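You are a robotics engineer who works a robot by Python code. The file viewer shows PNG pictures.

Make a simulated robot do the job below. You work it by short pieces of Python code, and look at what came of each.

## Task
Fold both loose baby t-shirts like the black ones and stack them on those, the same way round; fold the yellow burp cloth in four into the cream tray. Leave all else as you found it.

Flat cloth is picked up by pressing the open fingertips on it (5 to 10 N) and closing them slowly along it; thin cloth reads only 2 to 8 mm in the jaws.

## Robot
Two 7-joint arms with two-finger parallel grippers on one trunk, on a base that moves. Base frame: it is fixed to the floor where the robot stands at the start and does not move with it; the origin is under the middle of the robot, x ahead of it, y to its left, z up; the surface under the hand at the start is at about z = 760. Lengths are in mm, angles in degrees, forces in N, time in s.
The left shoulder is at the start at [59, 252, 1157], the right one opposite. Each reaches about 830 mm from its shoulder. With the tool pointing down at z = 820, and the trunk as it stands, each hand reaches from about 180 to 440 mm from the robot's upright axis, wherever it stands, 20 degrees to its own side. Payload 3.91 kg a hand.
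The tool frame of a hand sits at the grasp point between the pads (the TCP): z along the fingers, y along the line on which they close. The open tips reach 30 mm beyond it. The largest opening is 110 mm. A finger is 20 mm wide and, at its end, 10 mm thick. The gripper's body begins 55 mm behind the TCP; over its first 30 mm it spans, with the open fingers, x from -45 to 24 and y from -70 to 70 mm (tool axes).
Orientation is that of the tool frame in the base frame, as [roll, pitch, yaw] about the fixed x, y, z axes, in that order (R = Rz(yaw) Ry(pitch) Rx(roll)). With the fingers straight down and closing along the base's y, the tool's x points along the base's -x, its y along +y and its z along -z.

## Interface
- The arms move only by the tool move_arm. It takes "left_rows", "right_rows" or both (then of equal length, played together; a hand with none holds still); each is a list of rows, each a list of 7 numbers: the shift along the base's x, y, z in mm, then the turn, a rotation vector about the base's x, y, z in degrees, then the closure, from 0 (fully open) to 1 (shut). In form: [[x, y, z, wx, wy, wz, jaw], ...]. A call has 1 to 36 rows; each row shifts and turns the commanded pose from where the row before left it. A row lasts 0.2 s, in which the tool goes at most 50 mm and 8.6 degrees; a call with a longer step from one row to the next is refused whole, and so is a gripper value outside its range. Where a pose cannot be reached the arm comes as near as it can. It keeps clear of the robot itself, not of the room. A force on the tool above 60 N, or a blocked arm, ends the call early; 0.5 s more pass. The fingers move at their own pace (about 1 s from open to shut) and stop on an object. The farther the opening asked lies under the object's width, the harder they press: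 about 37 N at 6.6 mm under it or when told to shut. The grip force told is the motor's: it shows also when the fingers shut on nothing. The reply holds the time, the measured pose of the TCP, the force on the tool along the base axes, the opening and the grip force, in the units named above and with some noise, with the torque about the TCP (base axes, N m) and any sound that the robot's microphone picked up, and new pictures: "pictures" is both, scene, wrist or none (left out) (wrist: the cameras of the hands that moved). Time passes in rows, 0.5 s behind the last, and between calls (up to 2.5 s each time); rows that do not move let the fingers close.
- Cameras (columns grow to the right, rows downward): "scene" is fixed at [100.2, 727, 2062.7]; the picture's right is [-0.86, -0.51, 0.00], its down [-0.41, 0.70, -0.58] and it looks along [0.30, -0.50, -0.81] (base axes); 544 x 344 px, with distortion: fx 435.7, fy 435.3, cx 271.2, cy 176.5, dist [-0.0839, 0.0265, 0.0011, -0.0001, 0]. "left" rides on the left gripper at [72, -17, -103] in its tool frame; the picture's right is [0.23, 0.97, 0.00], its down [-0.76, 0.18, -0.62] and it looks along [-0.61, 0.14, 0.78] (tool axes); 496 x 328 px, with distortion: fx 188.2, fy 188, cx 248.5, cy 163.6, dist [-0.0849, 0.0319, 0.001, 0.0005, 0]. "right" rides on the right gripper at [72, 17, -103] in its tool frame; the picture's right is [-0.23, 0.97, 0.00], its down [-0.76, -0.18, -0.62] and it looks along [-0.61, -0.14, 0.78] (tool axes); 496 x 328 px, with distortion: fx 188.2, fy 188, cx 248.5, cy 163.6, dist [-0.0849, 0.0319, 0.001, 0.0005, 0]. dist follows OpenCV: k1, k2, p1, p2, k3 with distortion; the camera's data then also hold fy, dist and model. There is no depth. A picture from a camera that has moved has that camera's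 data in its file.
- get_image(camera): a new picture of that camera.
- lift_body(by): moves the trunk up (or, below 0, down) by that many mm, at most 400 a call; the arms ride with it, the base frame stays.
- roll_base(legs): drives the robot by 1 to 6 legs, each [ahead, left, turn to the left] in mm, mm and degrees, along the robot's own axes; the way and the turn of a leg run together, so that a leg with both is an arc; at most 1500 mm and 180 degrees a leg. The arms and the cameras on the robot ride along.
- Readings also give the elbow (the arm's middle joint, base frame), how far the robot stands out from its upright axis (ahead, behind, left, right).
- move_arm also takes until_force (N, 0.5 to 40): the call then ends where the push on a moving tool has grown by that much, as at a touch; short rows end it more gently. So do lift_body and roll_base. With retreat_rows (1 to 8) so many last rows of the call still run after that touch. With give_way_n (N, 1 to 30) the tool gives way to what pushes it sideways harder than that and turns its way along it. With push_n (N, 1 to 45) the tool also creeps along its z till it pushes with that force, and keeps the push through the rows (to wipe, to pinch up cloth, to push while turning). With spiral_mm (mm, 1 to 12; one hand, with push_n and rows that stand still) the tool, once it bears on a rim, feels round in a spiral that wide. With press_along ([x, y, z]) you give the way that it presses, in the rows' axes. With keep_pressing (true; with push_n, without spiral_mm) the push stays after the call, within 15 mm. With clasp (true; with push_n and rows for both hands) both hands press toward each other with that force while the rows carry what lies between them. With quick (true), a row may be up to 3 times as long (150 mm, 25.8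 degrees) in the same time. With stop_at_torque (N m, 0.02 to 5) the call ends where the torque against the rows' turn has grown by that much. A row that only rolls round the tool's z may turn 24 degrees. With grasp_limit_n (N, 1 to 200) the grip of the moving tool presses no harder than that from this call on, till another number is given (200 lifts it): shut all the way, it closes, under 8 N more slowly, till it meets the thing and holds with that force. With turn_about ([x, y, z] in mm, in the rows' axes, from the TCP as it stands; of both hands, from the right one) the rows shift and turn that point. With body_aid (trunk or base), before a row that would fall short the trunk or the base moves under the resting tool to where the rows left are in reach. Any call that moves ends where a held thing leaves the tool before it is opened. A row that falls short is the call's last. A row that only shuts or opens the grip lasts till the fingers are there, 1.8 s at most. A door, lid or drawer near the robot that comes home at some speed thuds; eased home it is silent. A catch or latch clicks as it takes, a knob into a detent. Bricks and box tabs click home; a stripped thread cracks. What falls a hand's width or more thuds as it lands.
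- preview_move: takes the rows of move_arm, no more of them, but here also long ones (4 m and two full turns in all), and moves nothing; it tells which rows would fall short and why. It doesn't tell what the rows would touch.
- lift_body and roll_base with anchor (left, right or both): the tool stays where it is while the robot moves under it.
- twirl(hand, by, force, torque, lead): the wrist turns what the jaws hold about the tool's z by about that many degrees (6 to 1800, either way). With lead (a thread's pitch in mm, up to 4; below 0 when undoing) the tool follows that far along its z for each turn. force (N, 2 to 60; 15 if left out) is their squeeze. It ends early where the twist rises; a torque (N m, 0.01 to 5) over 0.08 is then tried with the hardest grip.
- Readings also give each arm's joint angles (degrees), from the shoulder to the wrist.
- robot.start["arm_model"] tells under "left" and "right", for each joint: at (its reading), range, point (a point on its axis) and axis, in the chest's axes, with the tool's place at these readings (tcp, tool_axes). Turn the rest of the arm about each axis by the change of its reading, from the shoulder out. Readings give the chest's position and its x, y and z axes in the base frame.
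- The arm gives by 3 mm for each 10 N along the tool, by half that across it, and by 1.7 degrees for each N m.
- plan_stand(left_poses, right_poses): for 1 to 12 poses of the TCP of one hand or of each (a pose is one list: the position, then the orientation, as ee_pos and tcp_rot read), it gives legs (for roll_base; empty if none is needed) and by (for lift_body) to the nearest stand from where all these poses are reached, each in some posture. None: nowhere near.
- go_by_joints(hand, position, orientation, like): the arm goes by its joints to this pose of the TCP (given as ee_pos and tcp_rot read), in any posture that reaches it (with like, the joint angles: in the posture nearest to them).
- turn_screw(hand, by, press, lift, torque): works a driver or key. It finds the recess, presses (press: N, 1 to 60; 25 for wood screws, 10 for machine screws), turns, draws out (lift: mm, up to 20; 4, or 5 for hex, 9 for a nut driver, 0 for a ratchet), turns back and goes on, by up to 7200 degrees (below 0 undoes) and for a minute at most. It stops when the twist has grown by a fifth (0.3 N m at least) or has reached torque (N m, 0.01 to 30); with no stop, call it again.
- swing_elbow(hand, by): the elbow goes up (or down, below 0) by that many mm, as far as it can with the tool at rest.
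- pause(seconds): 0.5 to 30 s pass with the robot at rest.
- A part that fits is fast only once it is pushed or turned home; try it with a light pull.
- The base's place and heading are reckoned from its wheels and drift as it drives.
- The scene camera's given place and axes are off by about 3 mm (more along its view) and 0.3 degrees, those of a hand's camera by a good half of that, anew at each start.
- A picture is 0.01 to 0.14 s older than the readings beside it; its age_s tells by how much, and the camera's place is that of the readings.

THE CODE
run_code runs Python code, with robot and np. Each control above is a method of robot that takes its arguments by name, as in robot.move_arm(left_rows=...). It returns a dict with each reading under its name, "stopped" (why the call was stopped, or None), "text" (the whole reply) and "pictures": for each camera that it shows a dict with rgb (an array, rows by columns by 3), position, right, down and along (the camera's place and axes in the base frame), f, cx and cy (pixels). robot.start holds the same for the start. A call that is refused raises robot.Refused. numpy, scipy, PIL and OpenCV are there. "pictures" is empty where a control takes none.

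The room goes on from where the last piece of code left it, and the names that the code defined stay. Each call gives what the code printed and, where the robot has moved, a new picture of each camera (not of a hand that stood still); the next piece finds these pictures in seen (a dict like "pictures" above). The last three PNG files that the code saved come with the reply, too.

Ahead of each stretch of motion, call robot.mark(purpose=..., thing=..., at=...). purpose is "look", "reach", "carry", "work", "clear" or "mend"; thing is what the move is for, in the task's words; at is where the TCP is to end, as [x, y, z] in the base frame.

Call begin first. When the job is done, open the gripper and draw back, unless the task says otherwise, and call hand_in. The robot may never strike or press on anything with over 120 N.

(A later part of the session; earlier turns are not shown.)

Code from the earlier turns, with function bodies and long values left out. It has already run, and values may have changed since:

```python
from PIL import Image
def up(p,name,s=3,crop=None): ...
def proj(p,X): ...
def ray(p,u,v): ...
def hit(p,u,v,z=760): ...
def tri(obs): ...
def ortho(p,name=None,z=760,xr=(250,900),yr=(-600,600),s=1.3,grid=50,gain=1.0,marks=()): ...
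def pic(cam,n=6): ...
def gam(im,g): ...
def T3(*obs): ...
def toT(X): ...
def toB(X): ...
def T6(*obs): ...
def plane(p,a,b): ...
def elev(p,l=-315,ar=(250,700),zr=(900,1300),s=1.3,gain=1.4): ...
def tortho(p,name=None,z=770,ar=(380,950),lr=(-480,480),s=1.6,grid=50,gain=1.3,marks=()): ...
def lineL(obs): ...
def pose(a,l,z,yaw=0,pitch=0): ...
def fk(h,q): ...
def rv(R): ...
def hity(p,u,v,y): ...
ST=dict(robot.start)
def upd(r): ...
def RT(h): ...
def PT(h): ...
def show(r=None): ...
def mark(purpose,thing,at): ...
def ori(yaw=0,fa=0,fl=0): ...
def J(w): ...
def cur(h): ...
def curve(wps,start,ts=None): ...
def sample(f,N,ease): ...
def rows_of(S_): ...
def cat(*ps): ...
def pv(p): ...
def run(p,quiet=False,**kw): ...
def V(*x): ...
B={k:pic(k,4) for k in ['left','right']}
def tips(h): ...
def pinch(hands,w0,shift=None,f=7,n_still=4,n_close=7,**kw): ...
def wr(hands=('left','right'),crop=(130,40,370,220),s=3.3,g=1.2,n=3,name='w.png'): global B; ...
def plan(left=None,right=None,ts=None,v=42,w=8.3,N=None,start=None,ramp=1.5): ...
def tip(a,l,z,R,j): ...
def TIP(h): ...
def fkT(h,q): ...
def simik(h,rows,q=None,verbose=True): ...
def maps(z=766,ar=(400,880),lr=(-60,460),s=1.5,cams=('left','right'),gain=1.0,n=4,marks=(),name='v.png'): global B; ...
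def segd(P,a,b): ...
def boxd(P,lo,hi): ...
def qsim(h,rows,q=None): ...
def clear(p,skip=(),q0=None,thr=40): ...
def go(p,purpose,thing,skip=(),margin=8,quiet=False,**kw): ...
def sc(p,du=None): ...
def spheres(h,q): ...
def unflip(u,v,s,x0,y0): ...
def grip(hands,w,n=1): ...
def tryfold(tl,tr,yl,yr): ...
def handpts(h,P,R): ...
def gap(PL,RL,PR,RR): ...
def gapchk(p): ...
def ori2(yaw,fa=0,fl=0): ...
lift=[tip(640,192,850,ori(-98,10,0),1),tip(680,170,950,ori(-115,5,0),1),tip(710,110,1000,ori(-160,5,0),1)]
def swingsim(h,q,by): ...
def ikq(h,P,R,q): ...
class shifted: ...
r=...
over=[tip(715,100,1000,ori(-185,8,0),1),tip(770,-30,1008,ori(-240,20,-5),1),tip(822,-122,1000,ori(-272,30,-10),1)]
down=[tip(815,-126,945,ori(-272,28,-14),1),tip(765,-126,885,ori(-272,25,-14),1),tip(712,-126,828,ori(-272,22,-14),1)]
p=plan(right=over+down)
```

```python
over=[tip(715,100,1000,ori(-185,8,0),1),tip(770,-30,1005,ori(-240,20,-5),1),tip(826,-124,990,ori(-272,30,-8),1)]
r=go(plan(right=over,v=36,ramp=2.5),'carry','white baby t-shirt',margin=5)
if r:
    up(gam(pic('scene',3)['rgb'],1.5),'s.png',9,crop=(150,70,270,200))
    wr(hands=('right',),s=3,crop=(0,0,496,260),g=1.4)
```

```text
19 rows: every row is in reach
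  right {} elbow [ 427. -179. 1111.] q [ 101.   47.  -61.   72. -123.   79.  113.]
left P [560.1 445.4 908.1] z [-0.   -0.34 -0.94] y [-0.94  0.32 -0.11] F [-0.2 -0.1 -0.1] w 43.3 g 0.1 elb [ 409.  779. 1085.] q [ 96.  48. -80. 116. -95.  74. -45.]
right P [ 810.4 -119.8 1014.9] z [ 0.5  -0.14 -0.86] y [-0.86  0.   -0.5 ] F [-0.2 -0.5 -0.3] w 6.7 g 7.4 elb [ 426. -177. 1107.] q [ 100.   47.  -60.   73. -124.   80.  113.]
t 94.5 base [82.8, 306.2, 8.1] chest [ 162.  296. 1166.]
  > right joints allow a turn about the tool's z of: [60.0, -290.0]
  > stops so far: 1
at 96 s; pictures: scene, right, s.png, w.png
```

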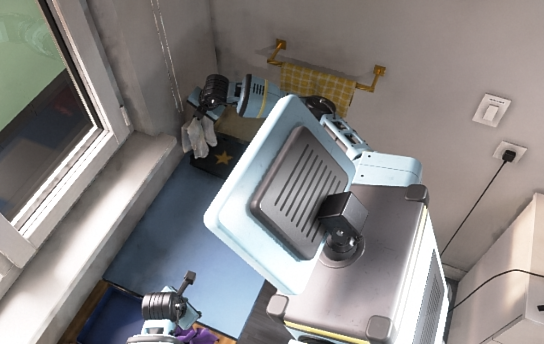

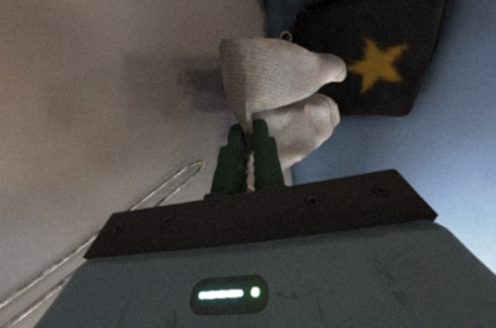

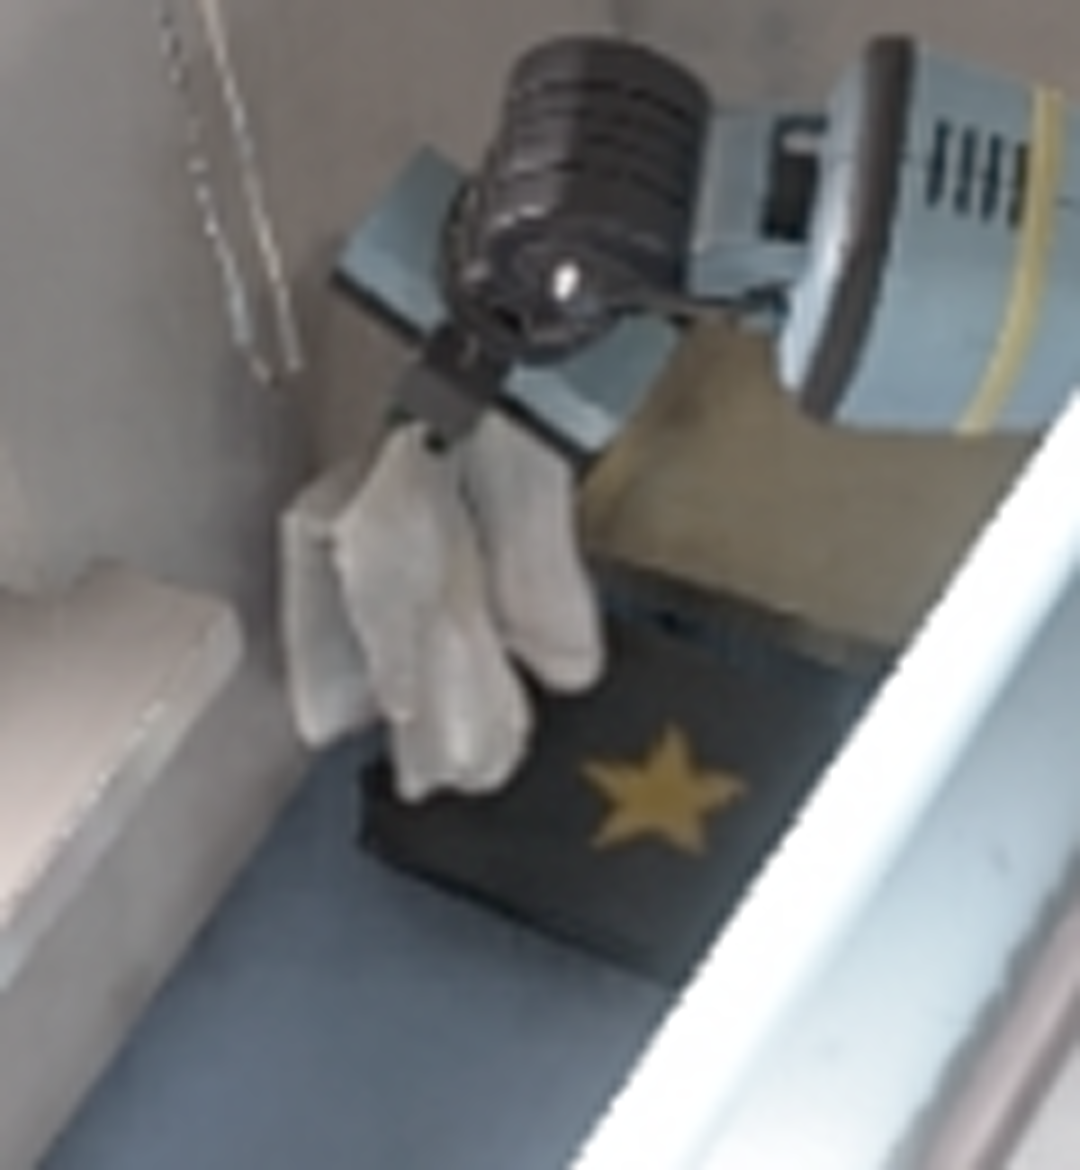

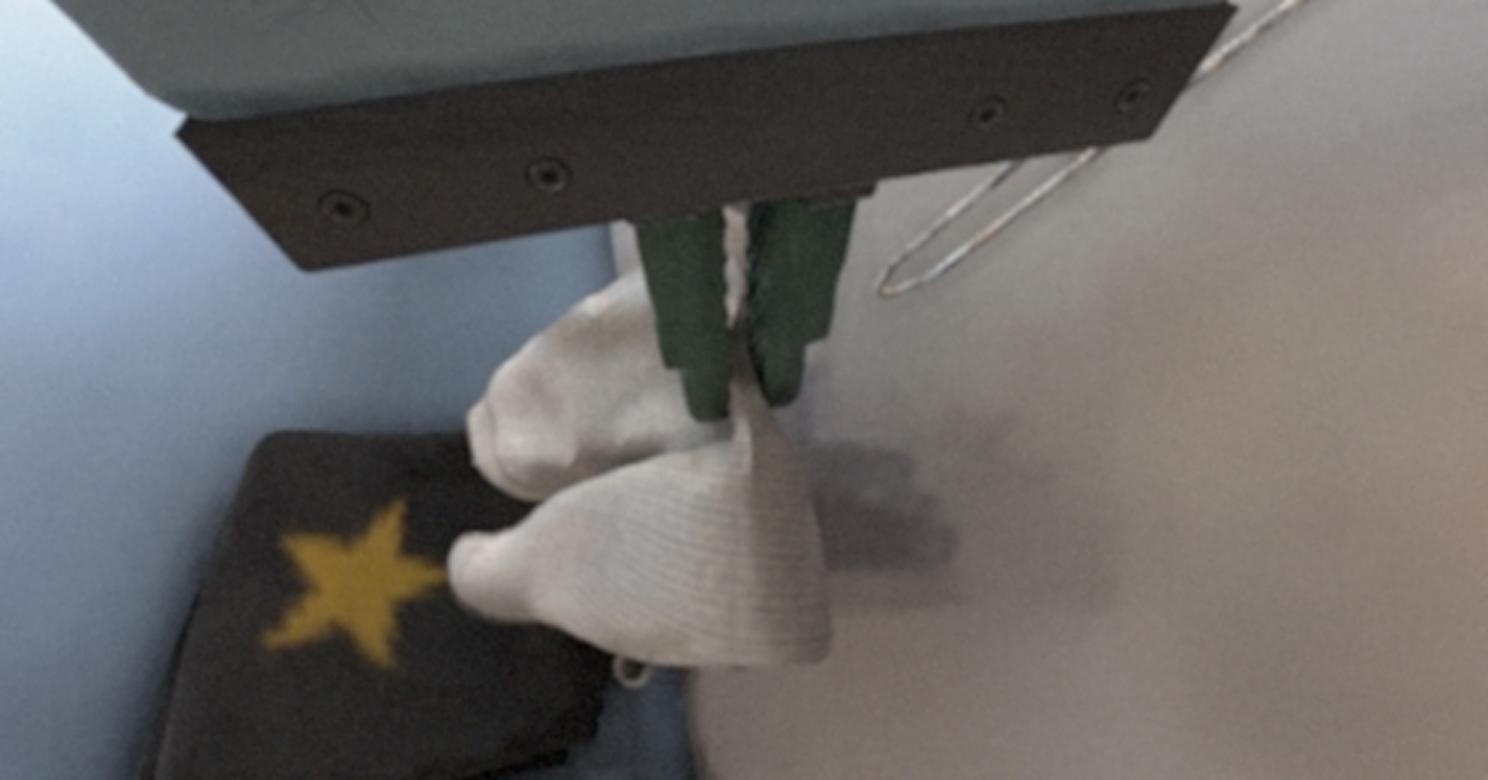

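```python
Sx=sc(pic('scene',4));Rp=pic('right',4)
def S9(u,v): return (Sx,150+(u+.5)/9-.5,70+(v+.5)/9-.5)
def R3(u,v): return (Rp,495-((u+.5)/3-.5),327-(68+(v+.5)/3-.5))
print(Rp['rgb'].shape)
def R3(u,v): return (Rp,495-((u+.5)/3-.5),259-((v+.5)/3-.5))
for nm,a,b in [('right lobe',S9(572,685),R3(455,572)),('left lobe',S9(490,785),R3(478,440)),('left lobe2',S9(408,795),R3(510,365)),('cord',S9(283,385),R3(884,292)),('star',S9(668,795),R3(355,582)),('lcorner',S9(330,530),R3(600,295))]:
    X,e=tri([a,b]);print(nm,toT(X).round(),e)
```

```text
(328, 496, 3)
right lobe [ 780. -139.  850.] [5.0, 5.0]
left lobe [790. -85. 843.] [4.6, 4.6]
left lobe2 [804. -55. 862.] [8.1, 8.1]
cord [ 867. -107. 1016.] [2.8, 2.8]
star [ 743. -133.  804.] [0.3, 0.3]
lcorner [819. -80. 972.] [21.8, 21.8]
at 97 s; pictures: none, as the robot has not moved
```

```python
p=plan(right=[tip(840,-126,975,ori(-272,46,-10),1),tip(860,-128,966,ori(-272,60,-12),1)],v=22)
r=go(p,'carry','white baby t-shirt',margin=5)
if r:
    Sx=sc(pic('scene',4));up(gam(Sx['rgb'],1.5),'s.png',9,crop=(150,70,270,200))
    wr(hands=('right',),s=3,crop=(0,0,496,260),g=1.4);Rp=B['right']
```

```text
5 rows: every row is in reach
  right {'cloth': (32, 'elbow', 4)} elbow [ 384. -203. 1059.] q [  85.   53.  -59.   85. -154.   49.  135.]
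left P [560.1 445.4 908.1] z [-0.   -0.34 -0.94] y [-0.94  0.32 -0.11] F [-0.1  0.2 -0.4] w 43.3 g 0.1 elb [ 409.  779. 1085.] q [ 96.  48. -80. 116. -94.  74. -45.]
right P [ 834.6 -121.9  981.2] z [ 0.86 -0.17 -0.48] y [-0.5  -0.06 -0.86] F [-0.1 -0.6 -0.2] w 6.7 g 7.2 elb [ 384. -203. 1061.] q [  85.   53.  -60.   84. -153.   49.  135.]
t 98.8 base [82.8, 306.2, 8.1] chest [ 162.  296. 1166.]
  > right joints allow a turn about the tool's z of: [70.0, -360.0]
  > stops so far: 1
at 100 s; pictures: scene, right, s.png, w.png
```

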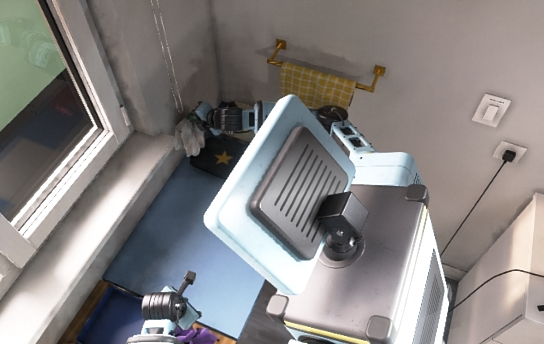

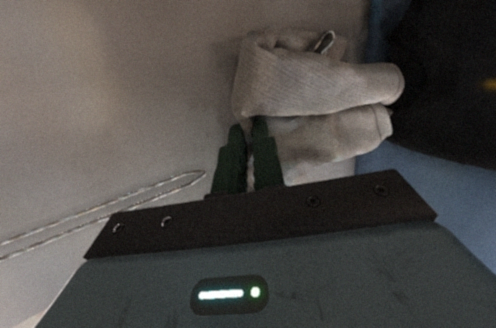

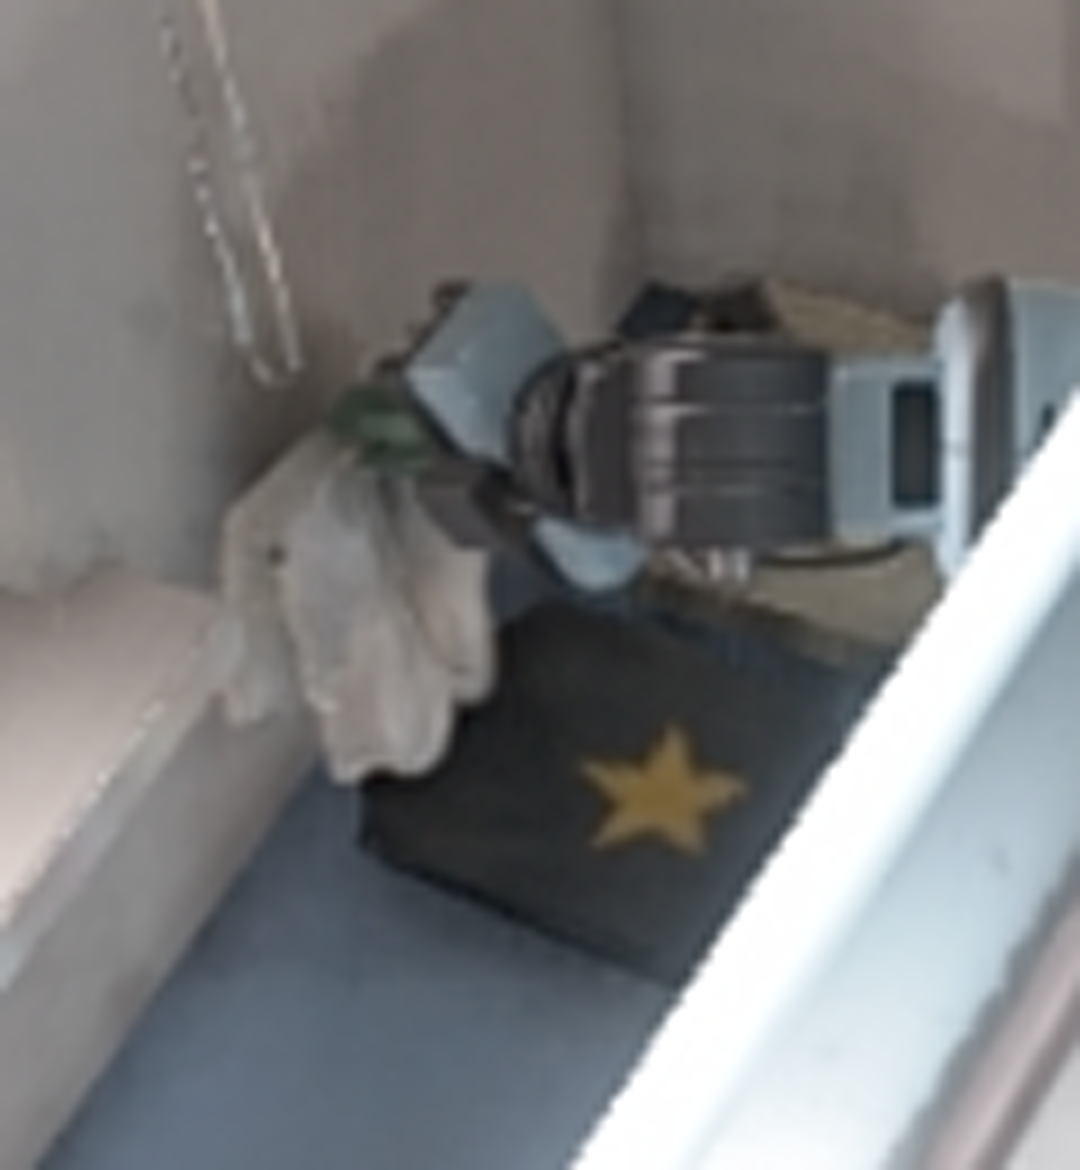

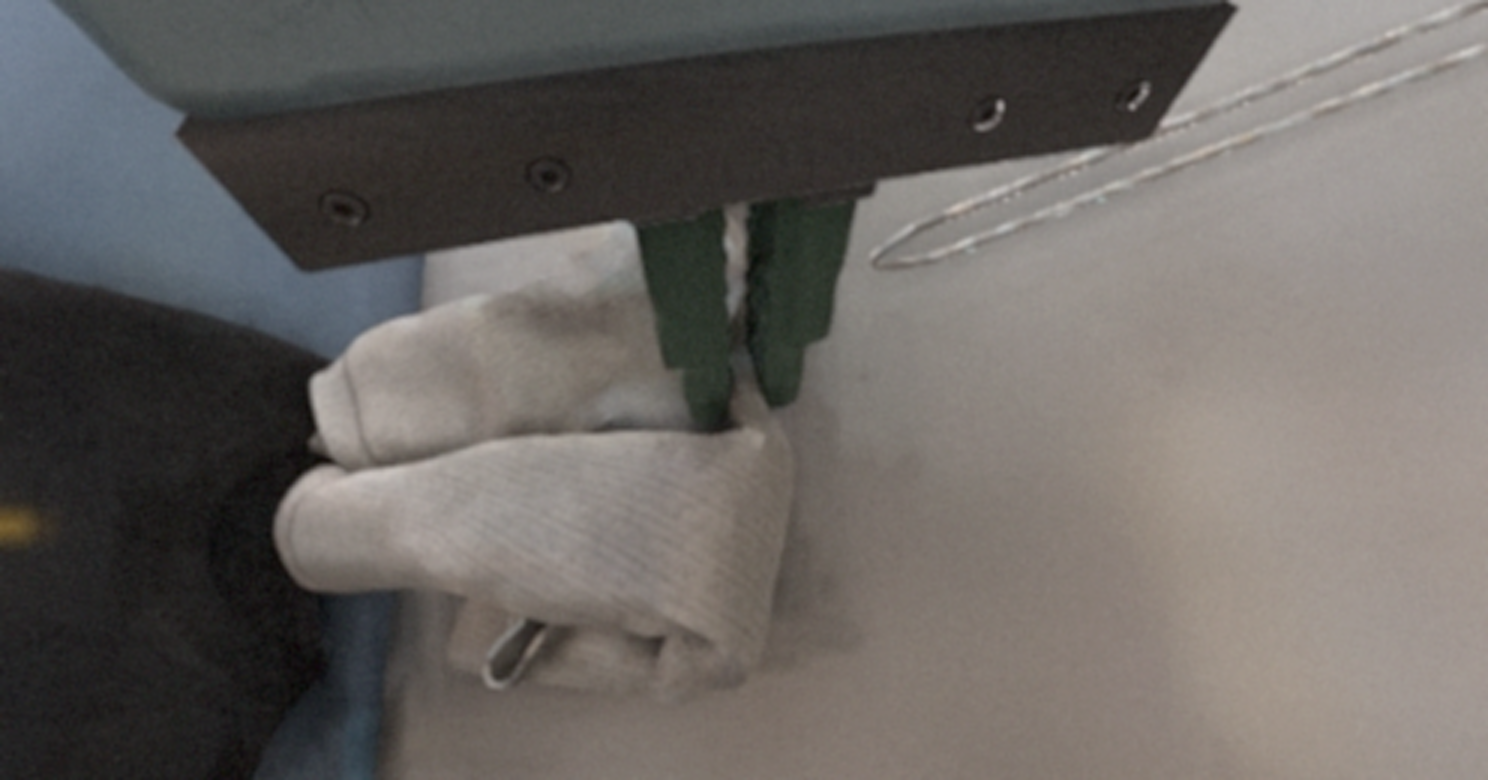

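```python
for nm,a,b in [('right lobe',S9(468,695),R3(280,535)),('left lobe',S9(415,770),R3(325,440)),('left lobe2',S9(345,778),R3(315,378))]:
    X,e=tri([a,b]);print(nm,toT(X).round(),e)
p=plan(right=[tip(866,-128,940,ori(-272,60,-12),1),tip(820,-127,915,ori(-272,54,-12),1),tip(762,-126,872,ori(-272,42,-13),1),tip(716,-125,828,ori(-272,32,-14),1)],v=24)
r=go(p,'carry','white baby t-shirt',margin=3)
if r:
    Sx=sc(pic('scene',4));up(gam(Sx['rgb'],1.5),'s.png',9,crop=(150,70,270,200))
    wr(hands=('right',),s=3,crop=(0,0,496,260),g=1.4);Rp=B['right']
```

```text
right lobe [ 833. -141.  814.] [5.5, 5.5]
left lobe [ 844. -105.  802.] [2.2, 2.2]
left lobe2 [848. -82. 810.] [16.4, 16.4]
10 rows: every row is in reach
  right {'rail': (39, 'elbow', 8), 'cloth': (7, 'elbow', 9)} elbow [ 338. -232. 1052.] q [  77.   61.  -65.   99. -141.   68.  136.]
left P [560.  445.3 908. ] z [-0.   -0.34 -0.94] y [-0.94  0.32 -0.11] F [-0.2  0.  -0.1] w 43.3 g 0.0 elb [ 409.  779. 1086.] q [ 96.  48. -80. 116. -95.  74. -45.]
right P [ 700.4 -118.1  852.9] z [ 0.52 -0.23 -0.82] y [-0.85 -0.04 -0.53] F [ 0.3 -0.6  0.1] w 6.7 g 6.6 elb [ 339. -231. 1053.] q [  77.   61.  -66.   99. -141.   68.  136.]
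t 102.3 base [82.8, 306.2, 8.1] chest [ 161.  296. 1166.]
  > right joints allow a turn about the tool's z of: [40.0, -340.0]
  > stops so far: 1
at 104 s; pictures: scene, right, s.png, w.png
```

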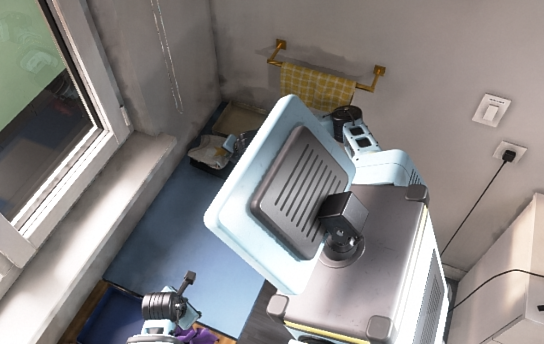

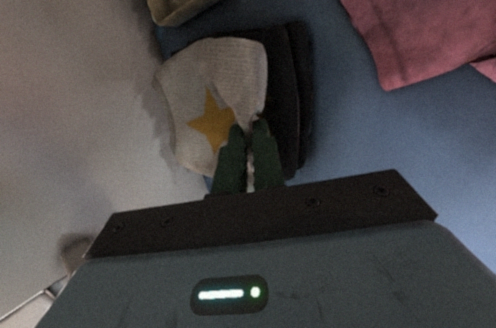

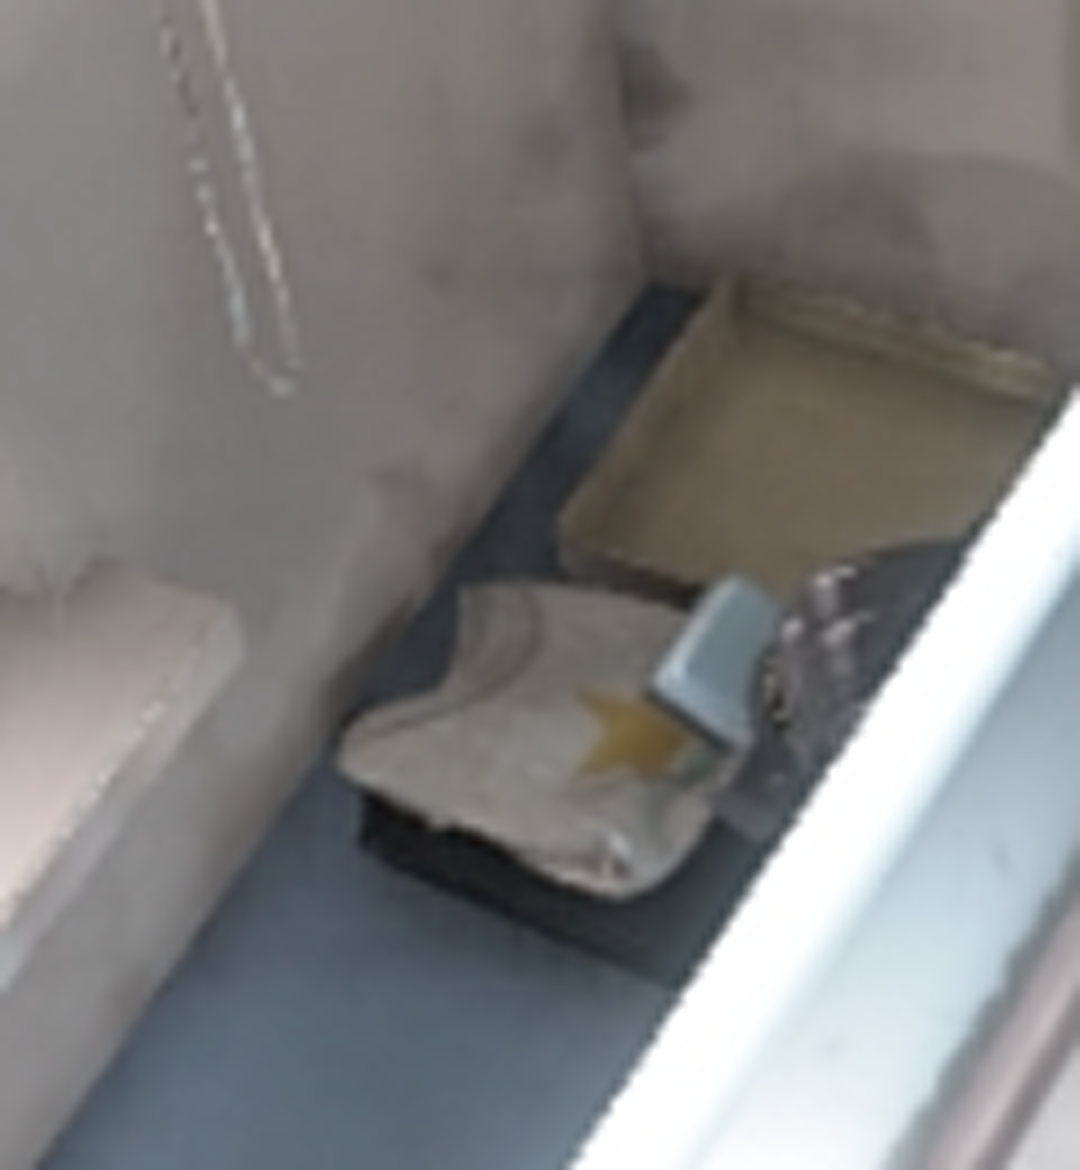

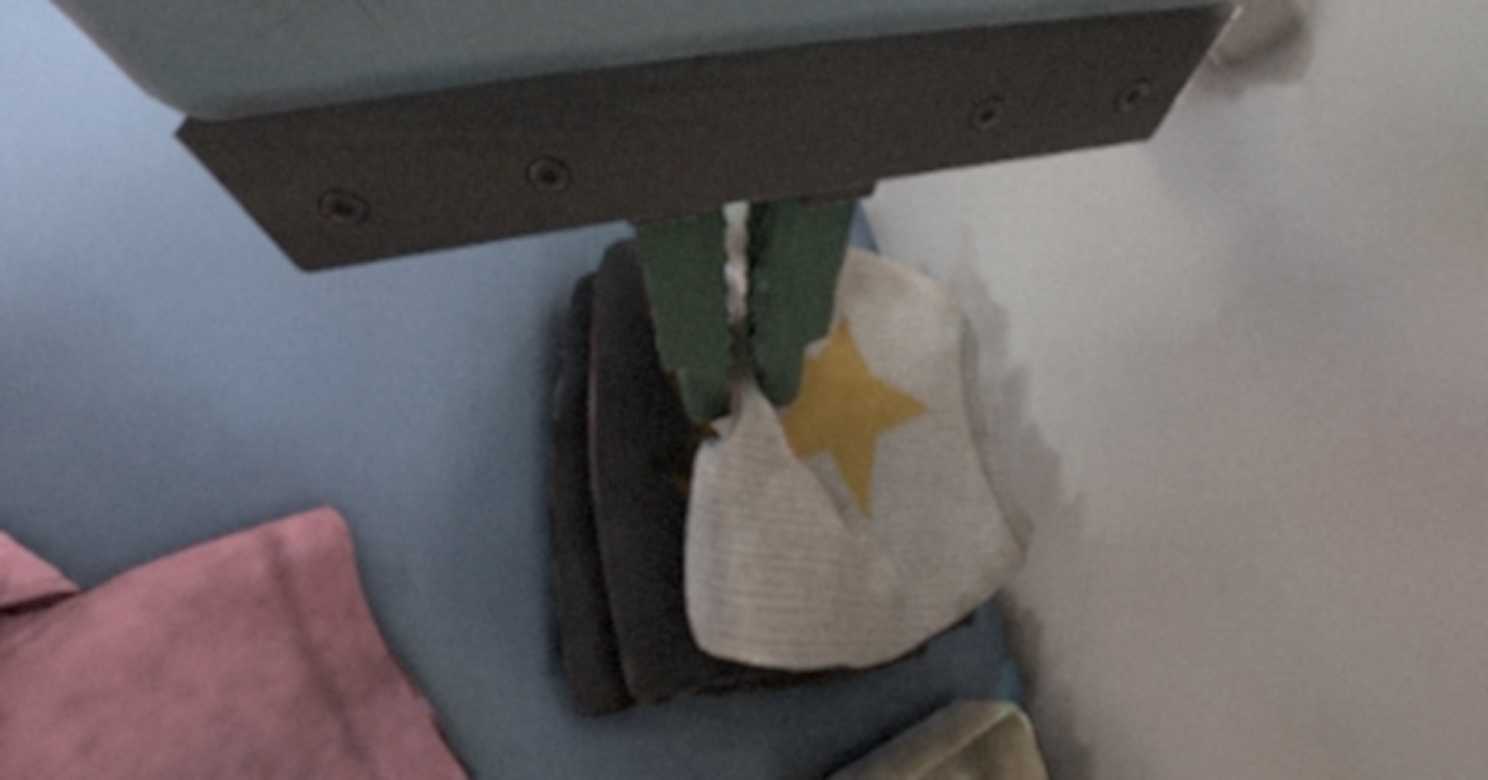

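```python
for nm,a,b in [('star top',S9(580,690),R3(927,408)),('star L',S9(578,778),R3(845,318)),('collar R',S9(462,590),R3(1030,535)),('collar L',S9(340,760),R3(945,290)),('black far L',S9(360,800),R3(858,210))]:
    X,e=tri([a,b]);print(nm,toT(X).round(),e)
for z in(810,825,840):
    print(z,'near R',toT(hit(*R3(700,650),z)).round(),'near L',toT(hit(*S9(640,893),z)).round(),'black nearR',toT(hit(*R3(637,698),797)).round(),toT(hit(*R3(612,245),797)).round())
a=tortho(Sx,None,z=825,ar=(640,920),lr=(-280,20),s=2.4,gain=1.6);b=tortho(Rp,None,z=825,ar=(640,920),lr=(-280,20),s=2.4,gain=1.6)
Image.fromarray(np.hstack([a,b])).save('v.png')
```

```text
star top [ 782. -140.  840.] [4.1, 4.1]
star L [ 765. -105.  832.] [3.8, 3.8]
collar R [ 868. -189.  811.] [4.7, 4.7]
collar L [861. -80. 820.] [8.2, 8.2]
black far L [824. -50. 829.] [21.8, 21.8]
810 near R [ 702. -187.  810.] near L [729. -80. 810.] black nearR [ 691. -195.  797.] [698. -68. 797.]
825 near R [ 694. -184.  825.] near L [723. -71. 825.] black nearR [ 691. -195.  797.] [698. -68. 797.]
840 near R [ 685. -182.  840.] near L [716. -61. 840.] black nearR [ 691. -195.  797.] [698. -68. 797.]
at 104 s; pictures: v.png
```

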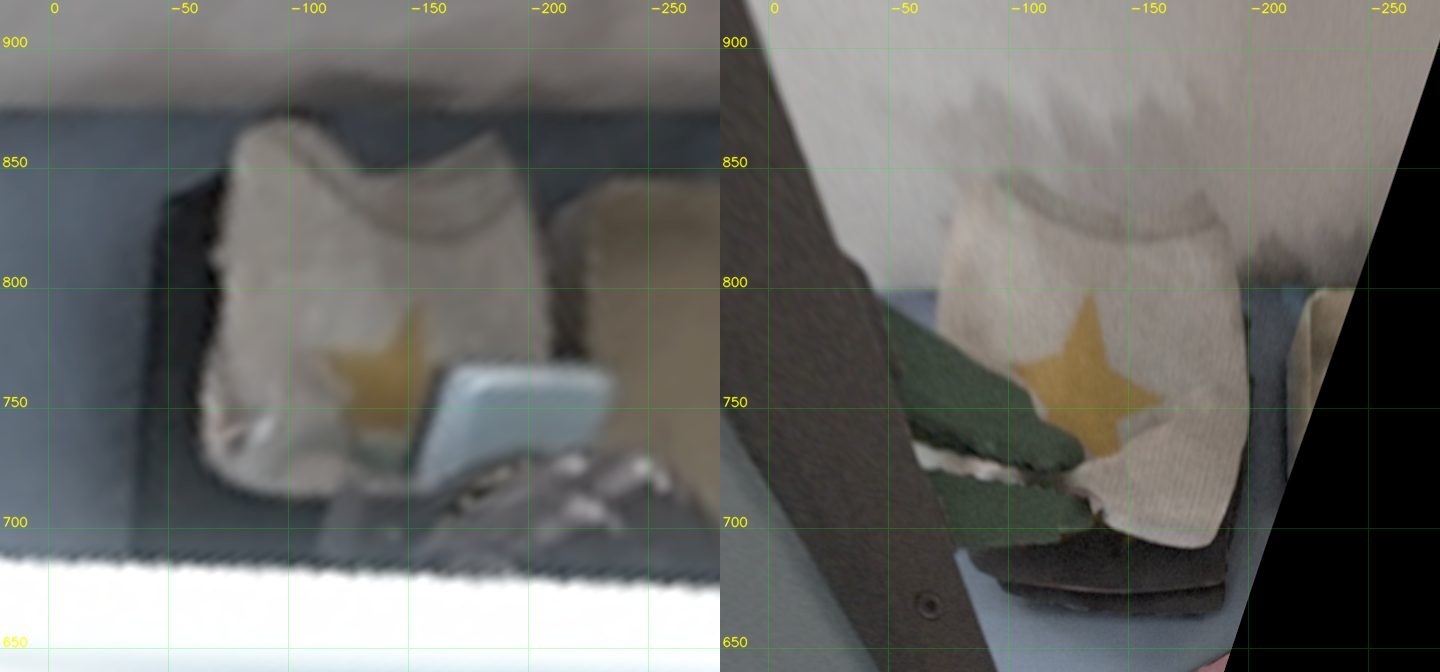

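```python
o=ori(-272,25,-16)
pa=plan(right=[tip(706,-124,819,o,1)],N=3)
pb=plan(right=[tip(704,-124,820,o,J(24))],N=2,start={'right':tip(706,-124,819,o,1)})
pc=plan(right=[tip(690,-116,848,ori(-270,18,-18),J(26)),tip(700,-100,890,ori(-225,10,-18),J(50)),tip(735,-95,905,ori(-180,8,-16),J(60))],start={'right':tip(704,-124,820,o,J(24))})
r=go(cat(pa,pb,pc),'clear','white baby t-shirt',margin=5)
if r:
    Sx=sc(pic('scene',4));up(gam(Sx['rgb'],1.5),'s.png',9,crop=(150,70,270,200))
    wr(hands=('right',),s=3,crop=(0,0,496,260),g=1.4);Rp=B['right']
    a=tortho(Sx,None,z=822,ar=(640,920),lr=(-280,20),s=2.4,gain=1.6);b=tortho(Rp,None,z=822,ar=(640,920),lr=(-280,20),s=2.4,gain=1.6)
    Image.fromarray(np.hstack([a,b])).save('v.png')
```

```text
19 rows: every row is in reach
  right {'cloth': (9, 'elbow', 1)} elbow [ 429. -175. 1109.] q [ 102.   46.  -77.   80. -117.   94.   32.]
left P [560.  445.3 908.1] z [-0.   -0.34 -0.94] y [-0.94  0.32 -0.11] F [-0.2  0.3 -0.2] w 43.3 g 0.0 elb [ 408.  779. 1085.] q [ 96.  48. -80. 116. -94.  74. -45.]
right P [730.9 -87.2 933.5] z [ 0.14 -0.27 -0.95] y [-0.02 -0.96  0.27] F [-0.4 -0.4 -0.2] w 60.7 g 0.1 elb [ 429. -175. 1107.] q [ 102.   46.  -76.   80. -117.   94.   31.]
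t 111.0 base [82.8, 306.2, 8.1] chest [ 162.  296. 1166.]
  > right joints allow a turn about the tool's z of: [160.0, -200.0]
  > stops so far: 1
at 111 s; pictures: scene, right, s.png, w.png, v.png
```

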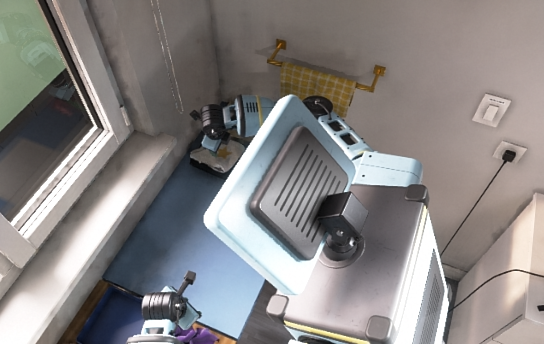

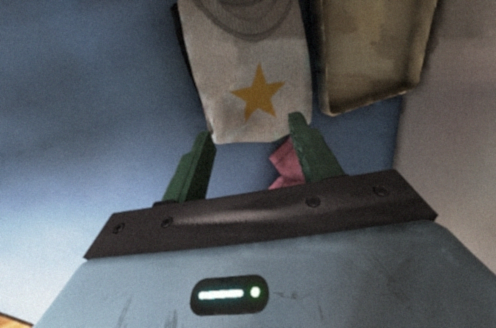

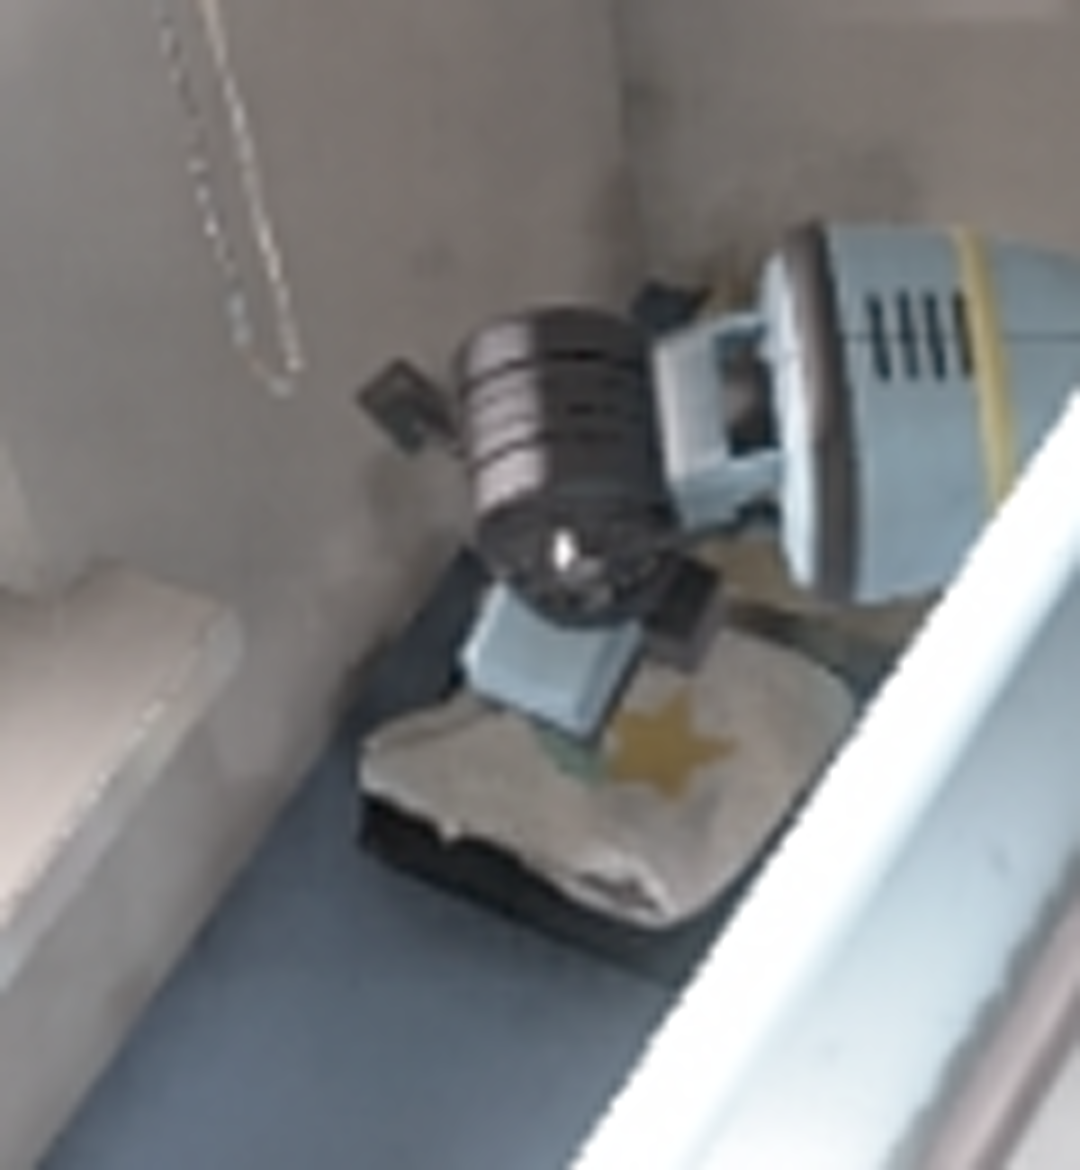

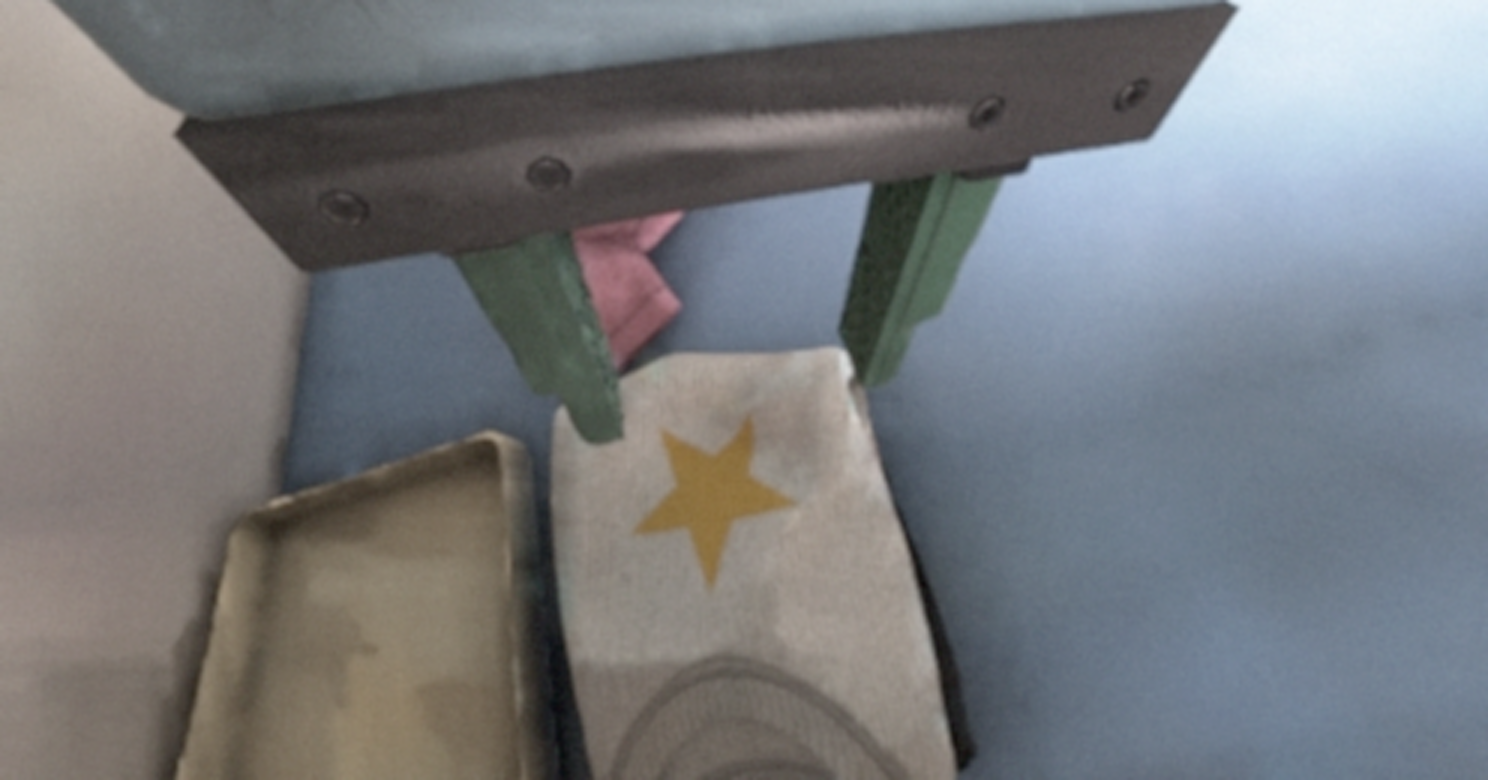

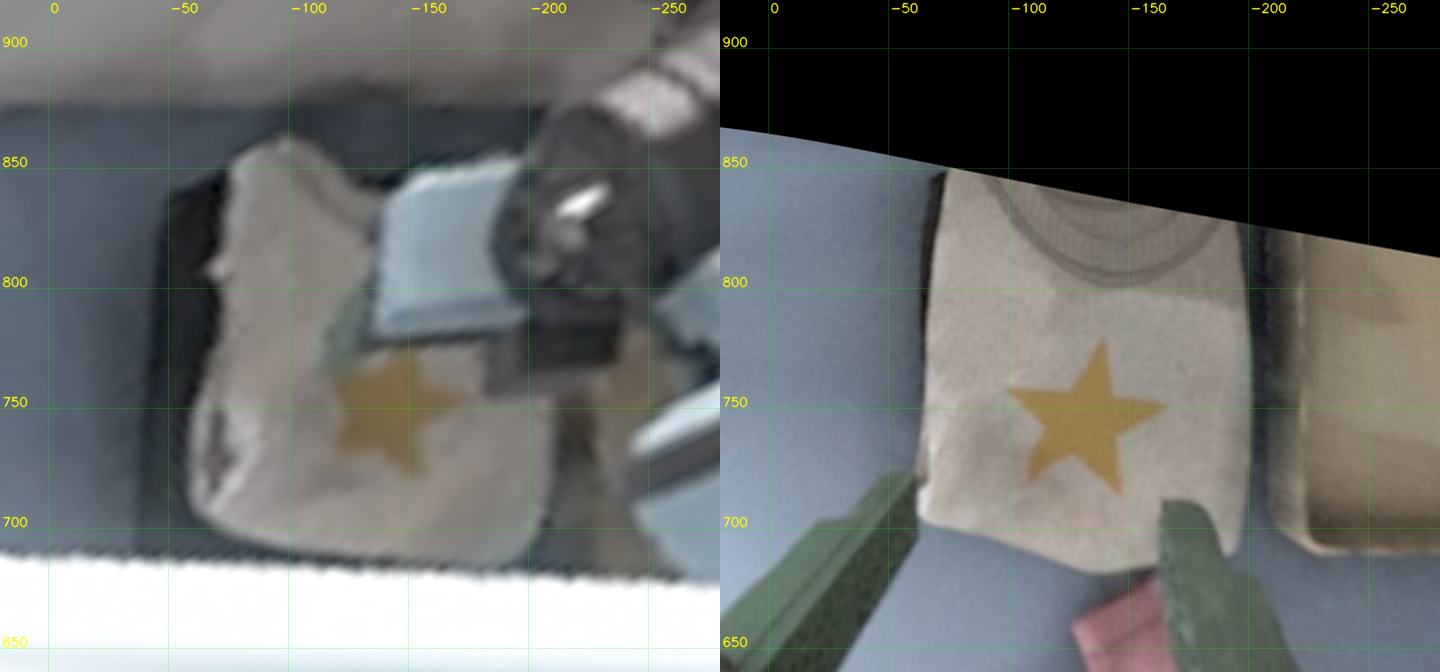

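```python
for nm,a,b in [('star Lleg',S9(680,800),R3(752,418)),('star Rleg',S9(738,748),R3(662,430)),('star R',S9(695,685),R3(635,535)),('near L',S9(668,915),R3(845,352))]:
    X,e=tri([a,b]);print(nm,toT(X).round(),e)
```

```text
star Lleg [ 724. -107.  839.] [2.5, 2.5]
star Rleg [ 716. -145.  833.] [1.9, 1.9]
star R [ 751. -168.  827.] [5.0, 5.0]
near L [707. -64. 827.] [0.8, 0.8]
at 111 s; pictures: none, as the robot has not moved
```

```python
p=plan(right=[tip(665,-140,900,ori(-172,-4,-16),J(90)),tip(590,-195,875,ori(-165,-10,-16),J(110))])
r=go(p,'reach','red baby t-shirt',margin=10)
if r:
    Rp=pic('right',10); R_1=Rp
    up(gam(Rp['rgb'],1.5),'r.png',5,crop=(100,0,400,220))
    tortho(Rp,'v.png',z=785,ar=(420,700),lr=(-340,-40),s=3.6,gain=1.5)
```

```text
6 rows: every row is in reach
  right {'rail': (14, 'elbow', 6), 'cloth': (-3, 'elbow', 6)} elbow [ 341. -246. 1113.] q [  97.   66.  -79.   93. -107.  101.   11.]
NOT RUN
at 111 s; pictures: scene
```

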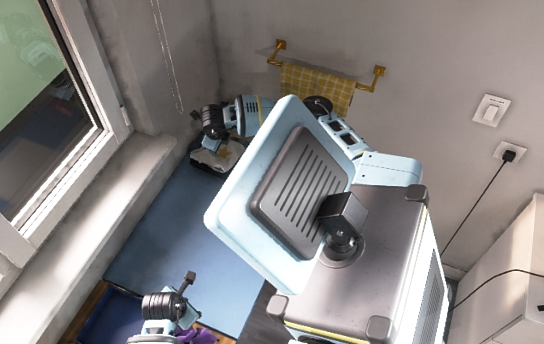

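```python
p=plan(right=[tip(670,-140,895,ori(-172,-6,-20),J(90)),tip(610,-185,862,ori(-165,-14,-24),J(110))])
r=go(p,'reach','red baby t-shirt',margin=12)
if r:
    Rp=pic('right',10); R_1=Rp
    up(gam(Rp['rgb'],1.5),'r.png',5,crop=(100,0,400,220))
    tortho(Rp,'v.png',z=785,ar=(420,700),lr=(-340,-40),s=3.6,gain=1.5)
```

```text
6 rows: every row is in reach
  right {'cloth': (25, 'elbow', 6)} elbow [ 382. -218. 1103.] q [  99.   57.  -83.   86. -112.  106.   13.]
left P [560.1 445.4 908.1] z [-0.   -0.34 -0.94] y [-0.94  0.32 -0.11] F [-0.3  0.2 -0.1] w 43.3 g 0.1 elb [ 408.  779. 1085.] q [ 96.  48. -80. 116. -94.  74. -45.]
right P [ 616.8 -172.6  888.4] z [-0.24 -0.4  -0.88] y [ 0.3  -0.9   0.33] F [-0.2 -0.6  0.1] w 109.9 g 0.0 elb [ 382. -217. 1101.] q [  98.   57.  -83.   86. -113.  106.   13.]
t 112.8 base [82.8, 306.2, 8.1] chest [ 162.  296. 1166.]
  > right joints allow a turn about the tool's z of: [160.0, -180.0]
  > stops so far: 1
at 113 s; pictures: scene, right, r.png, v.png
```

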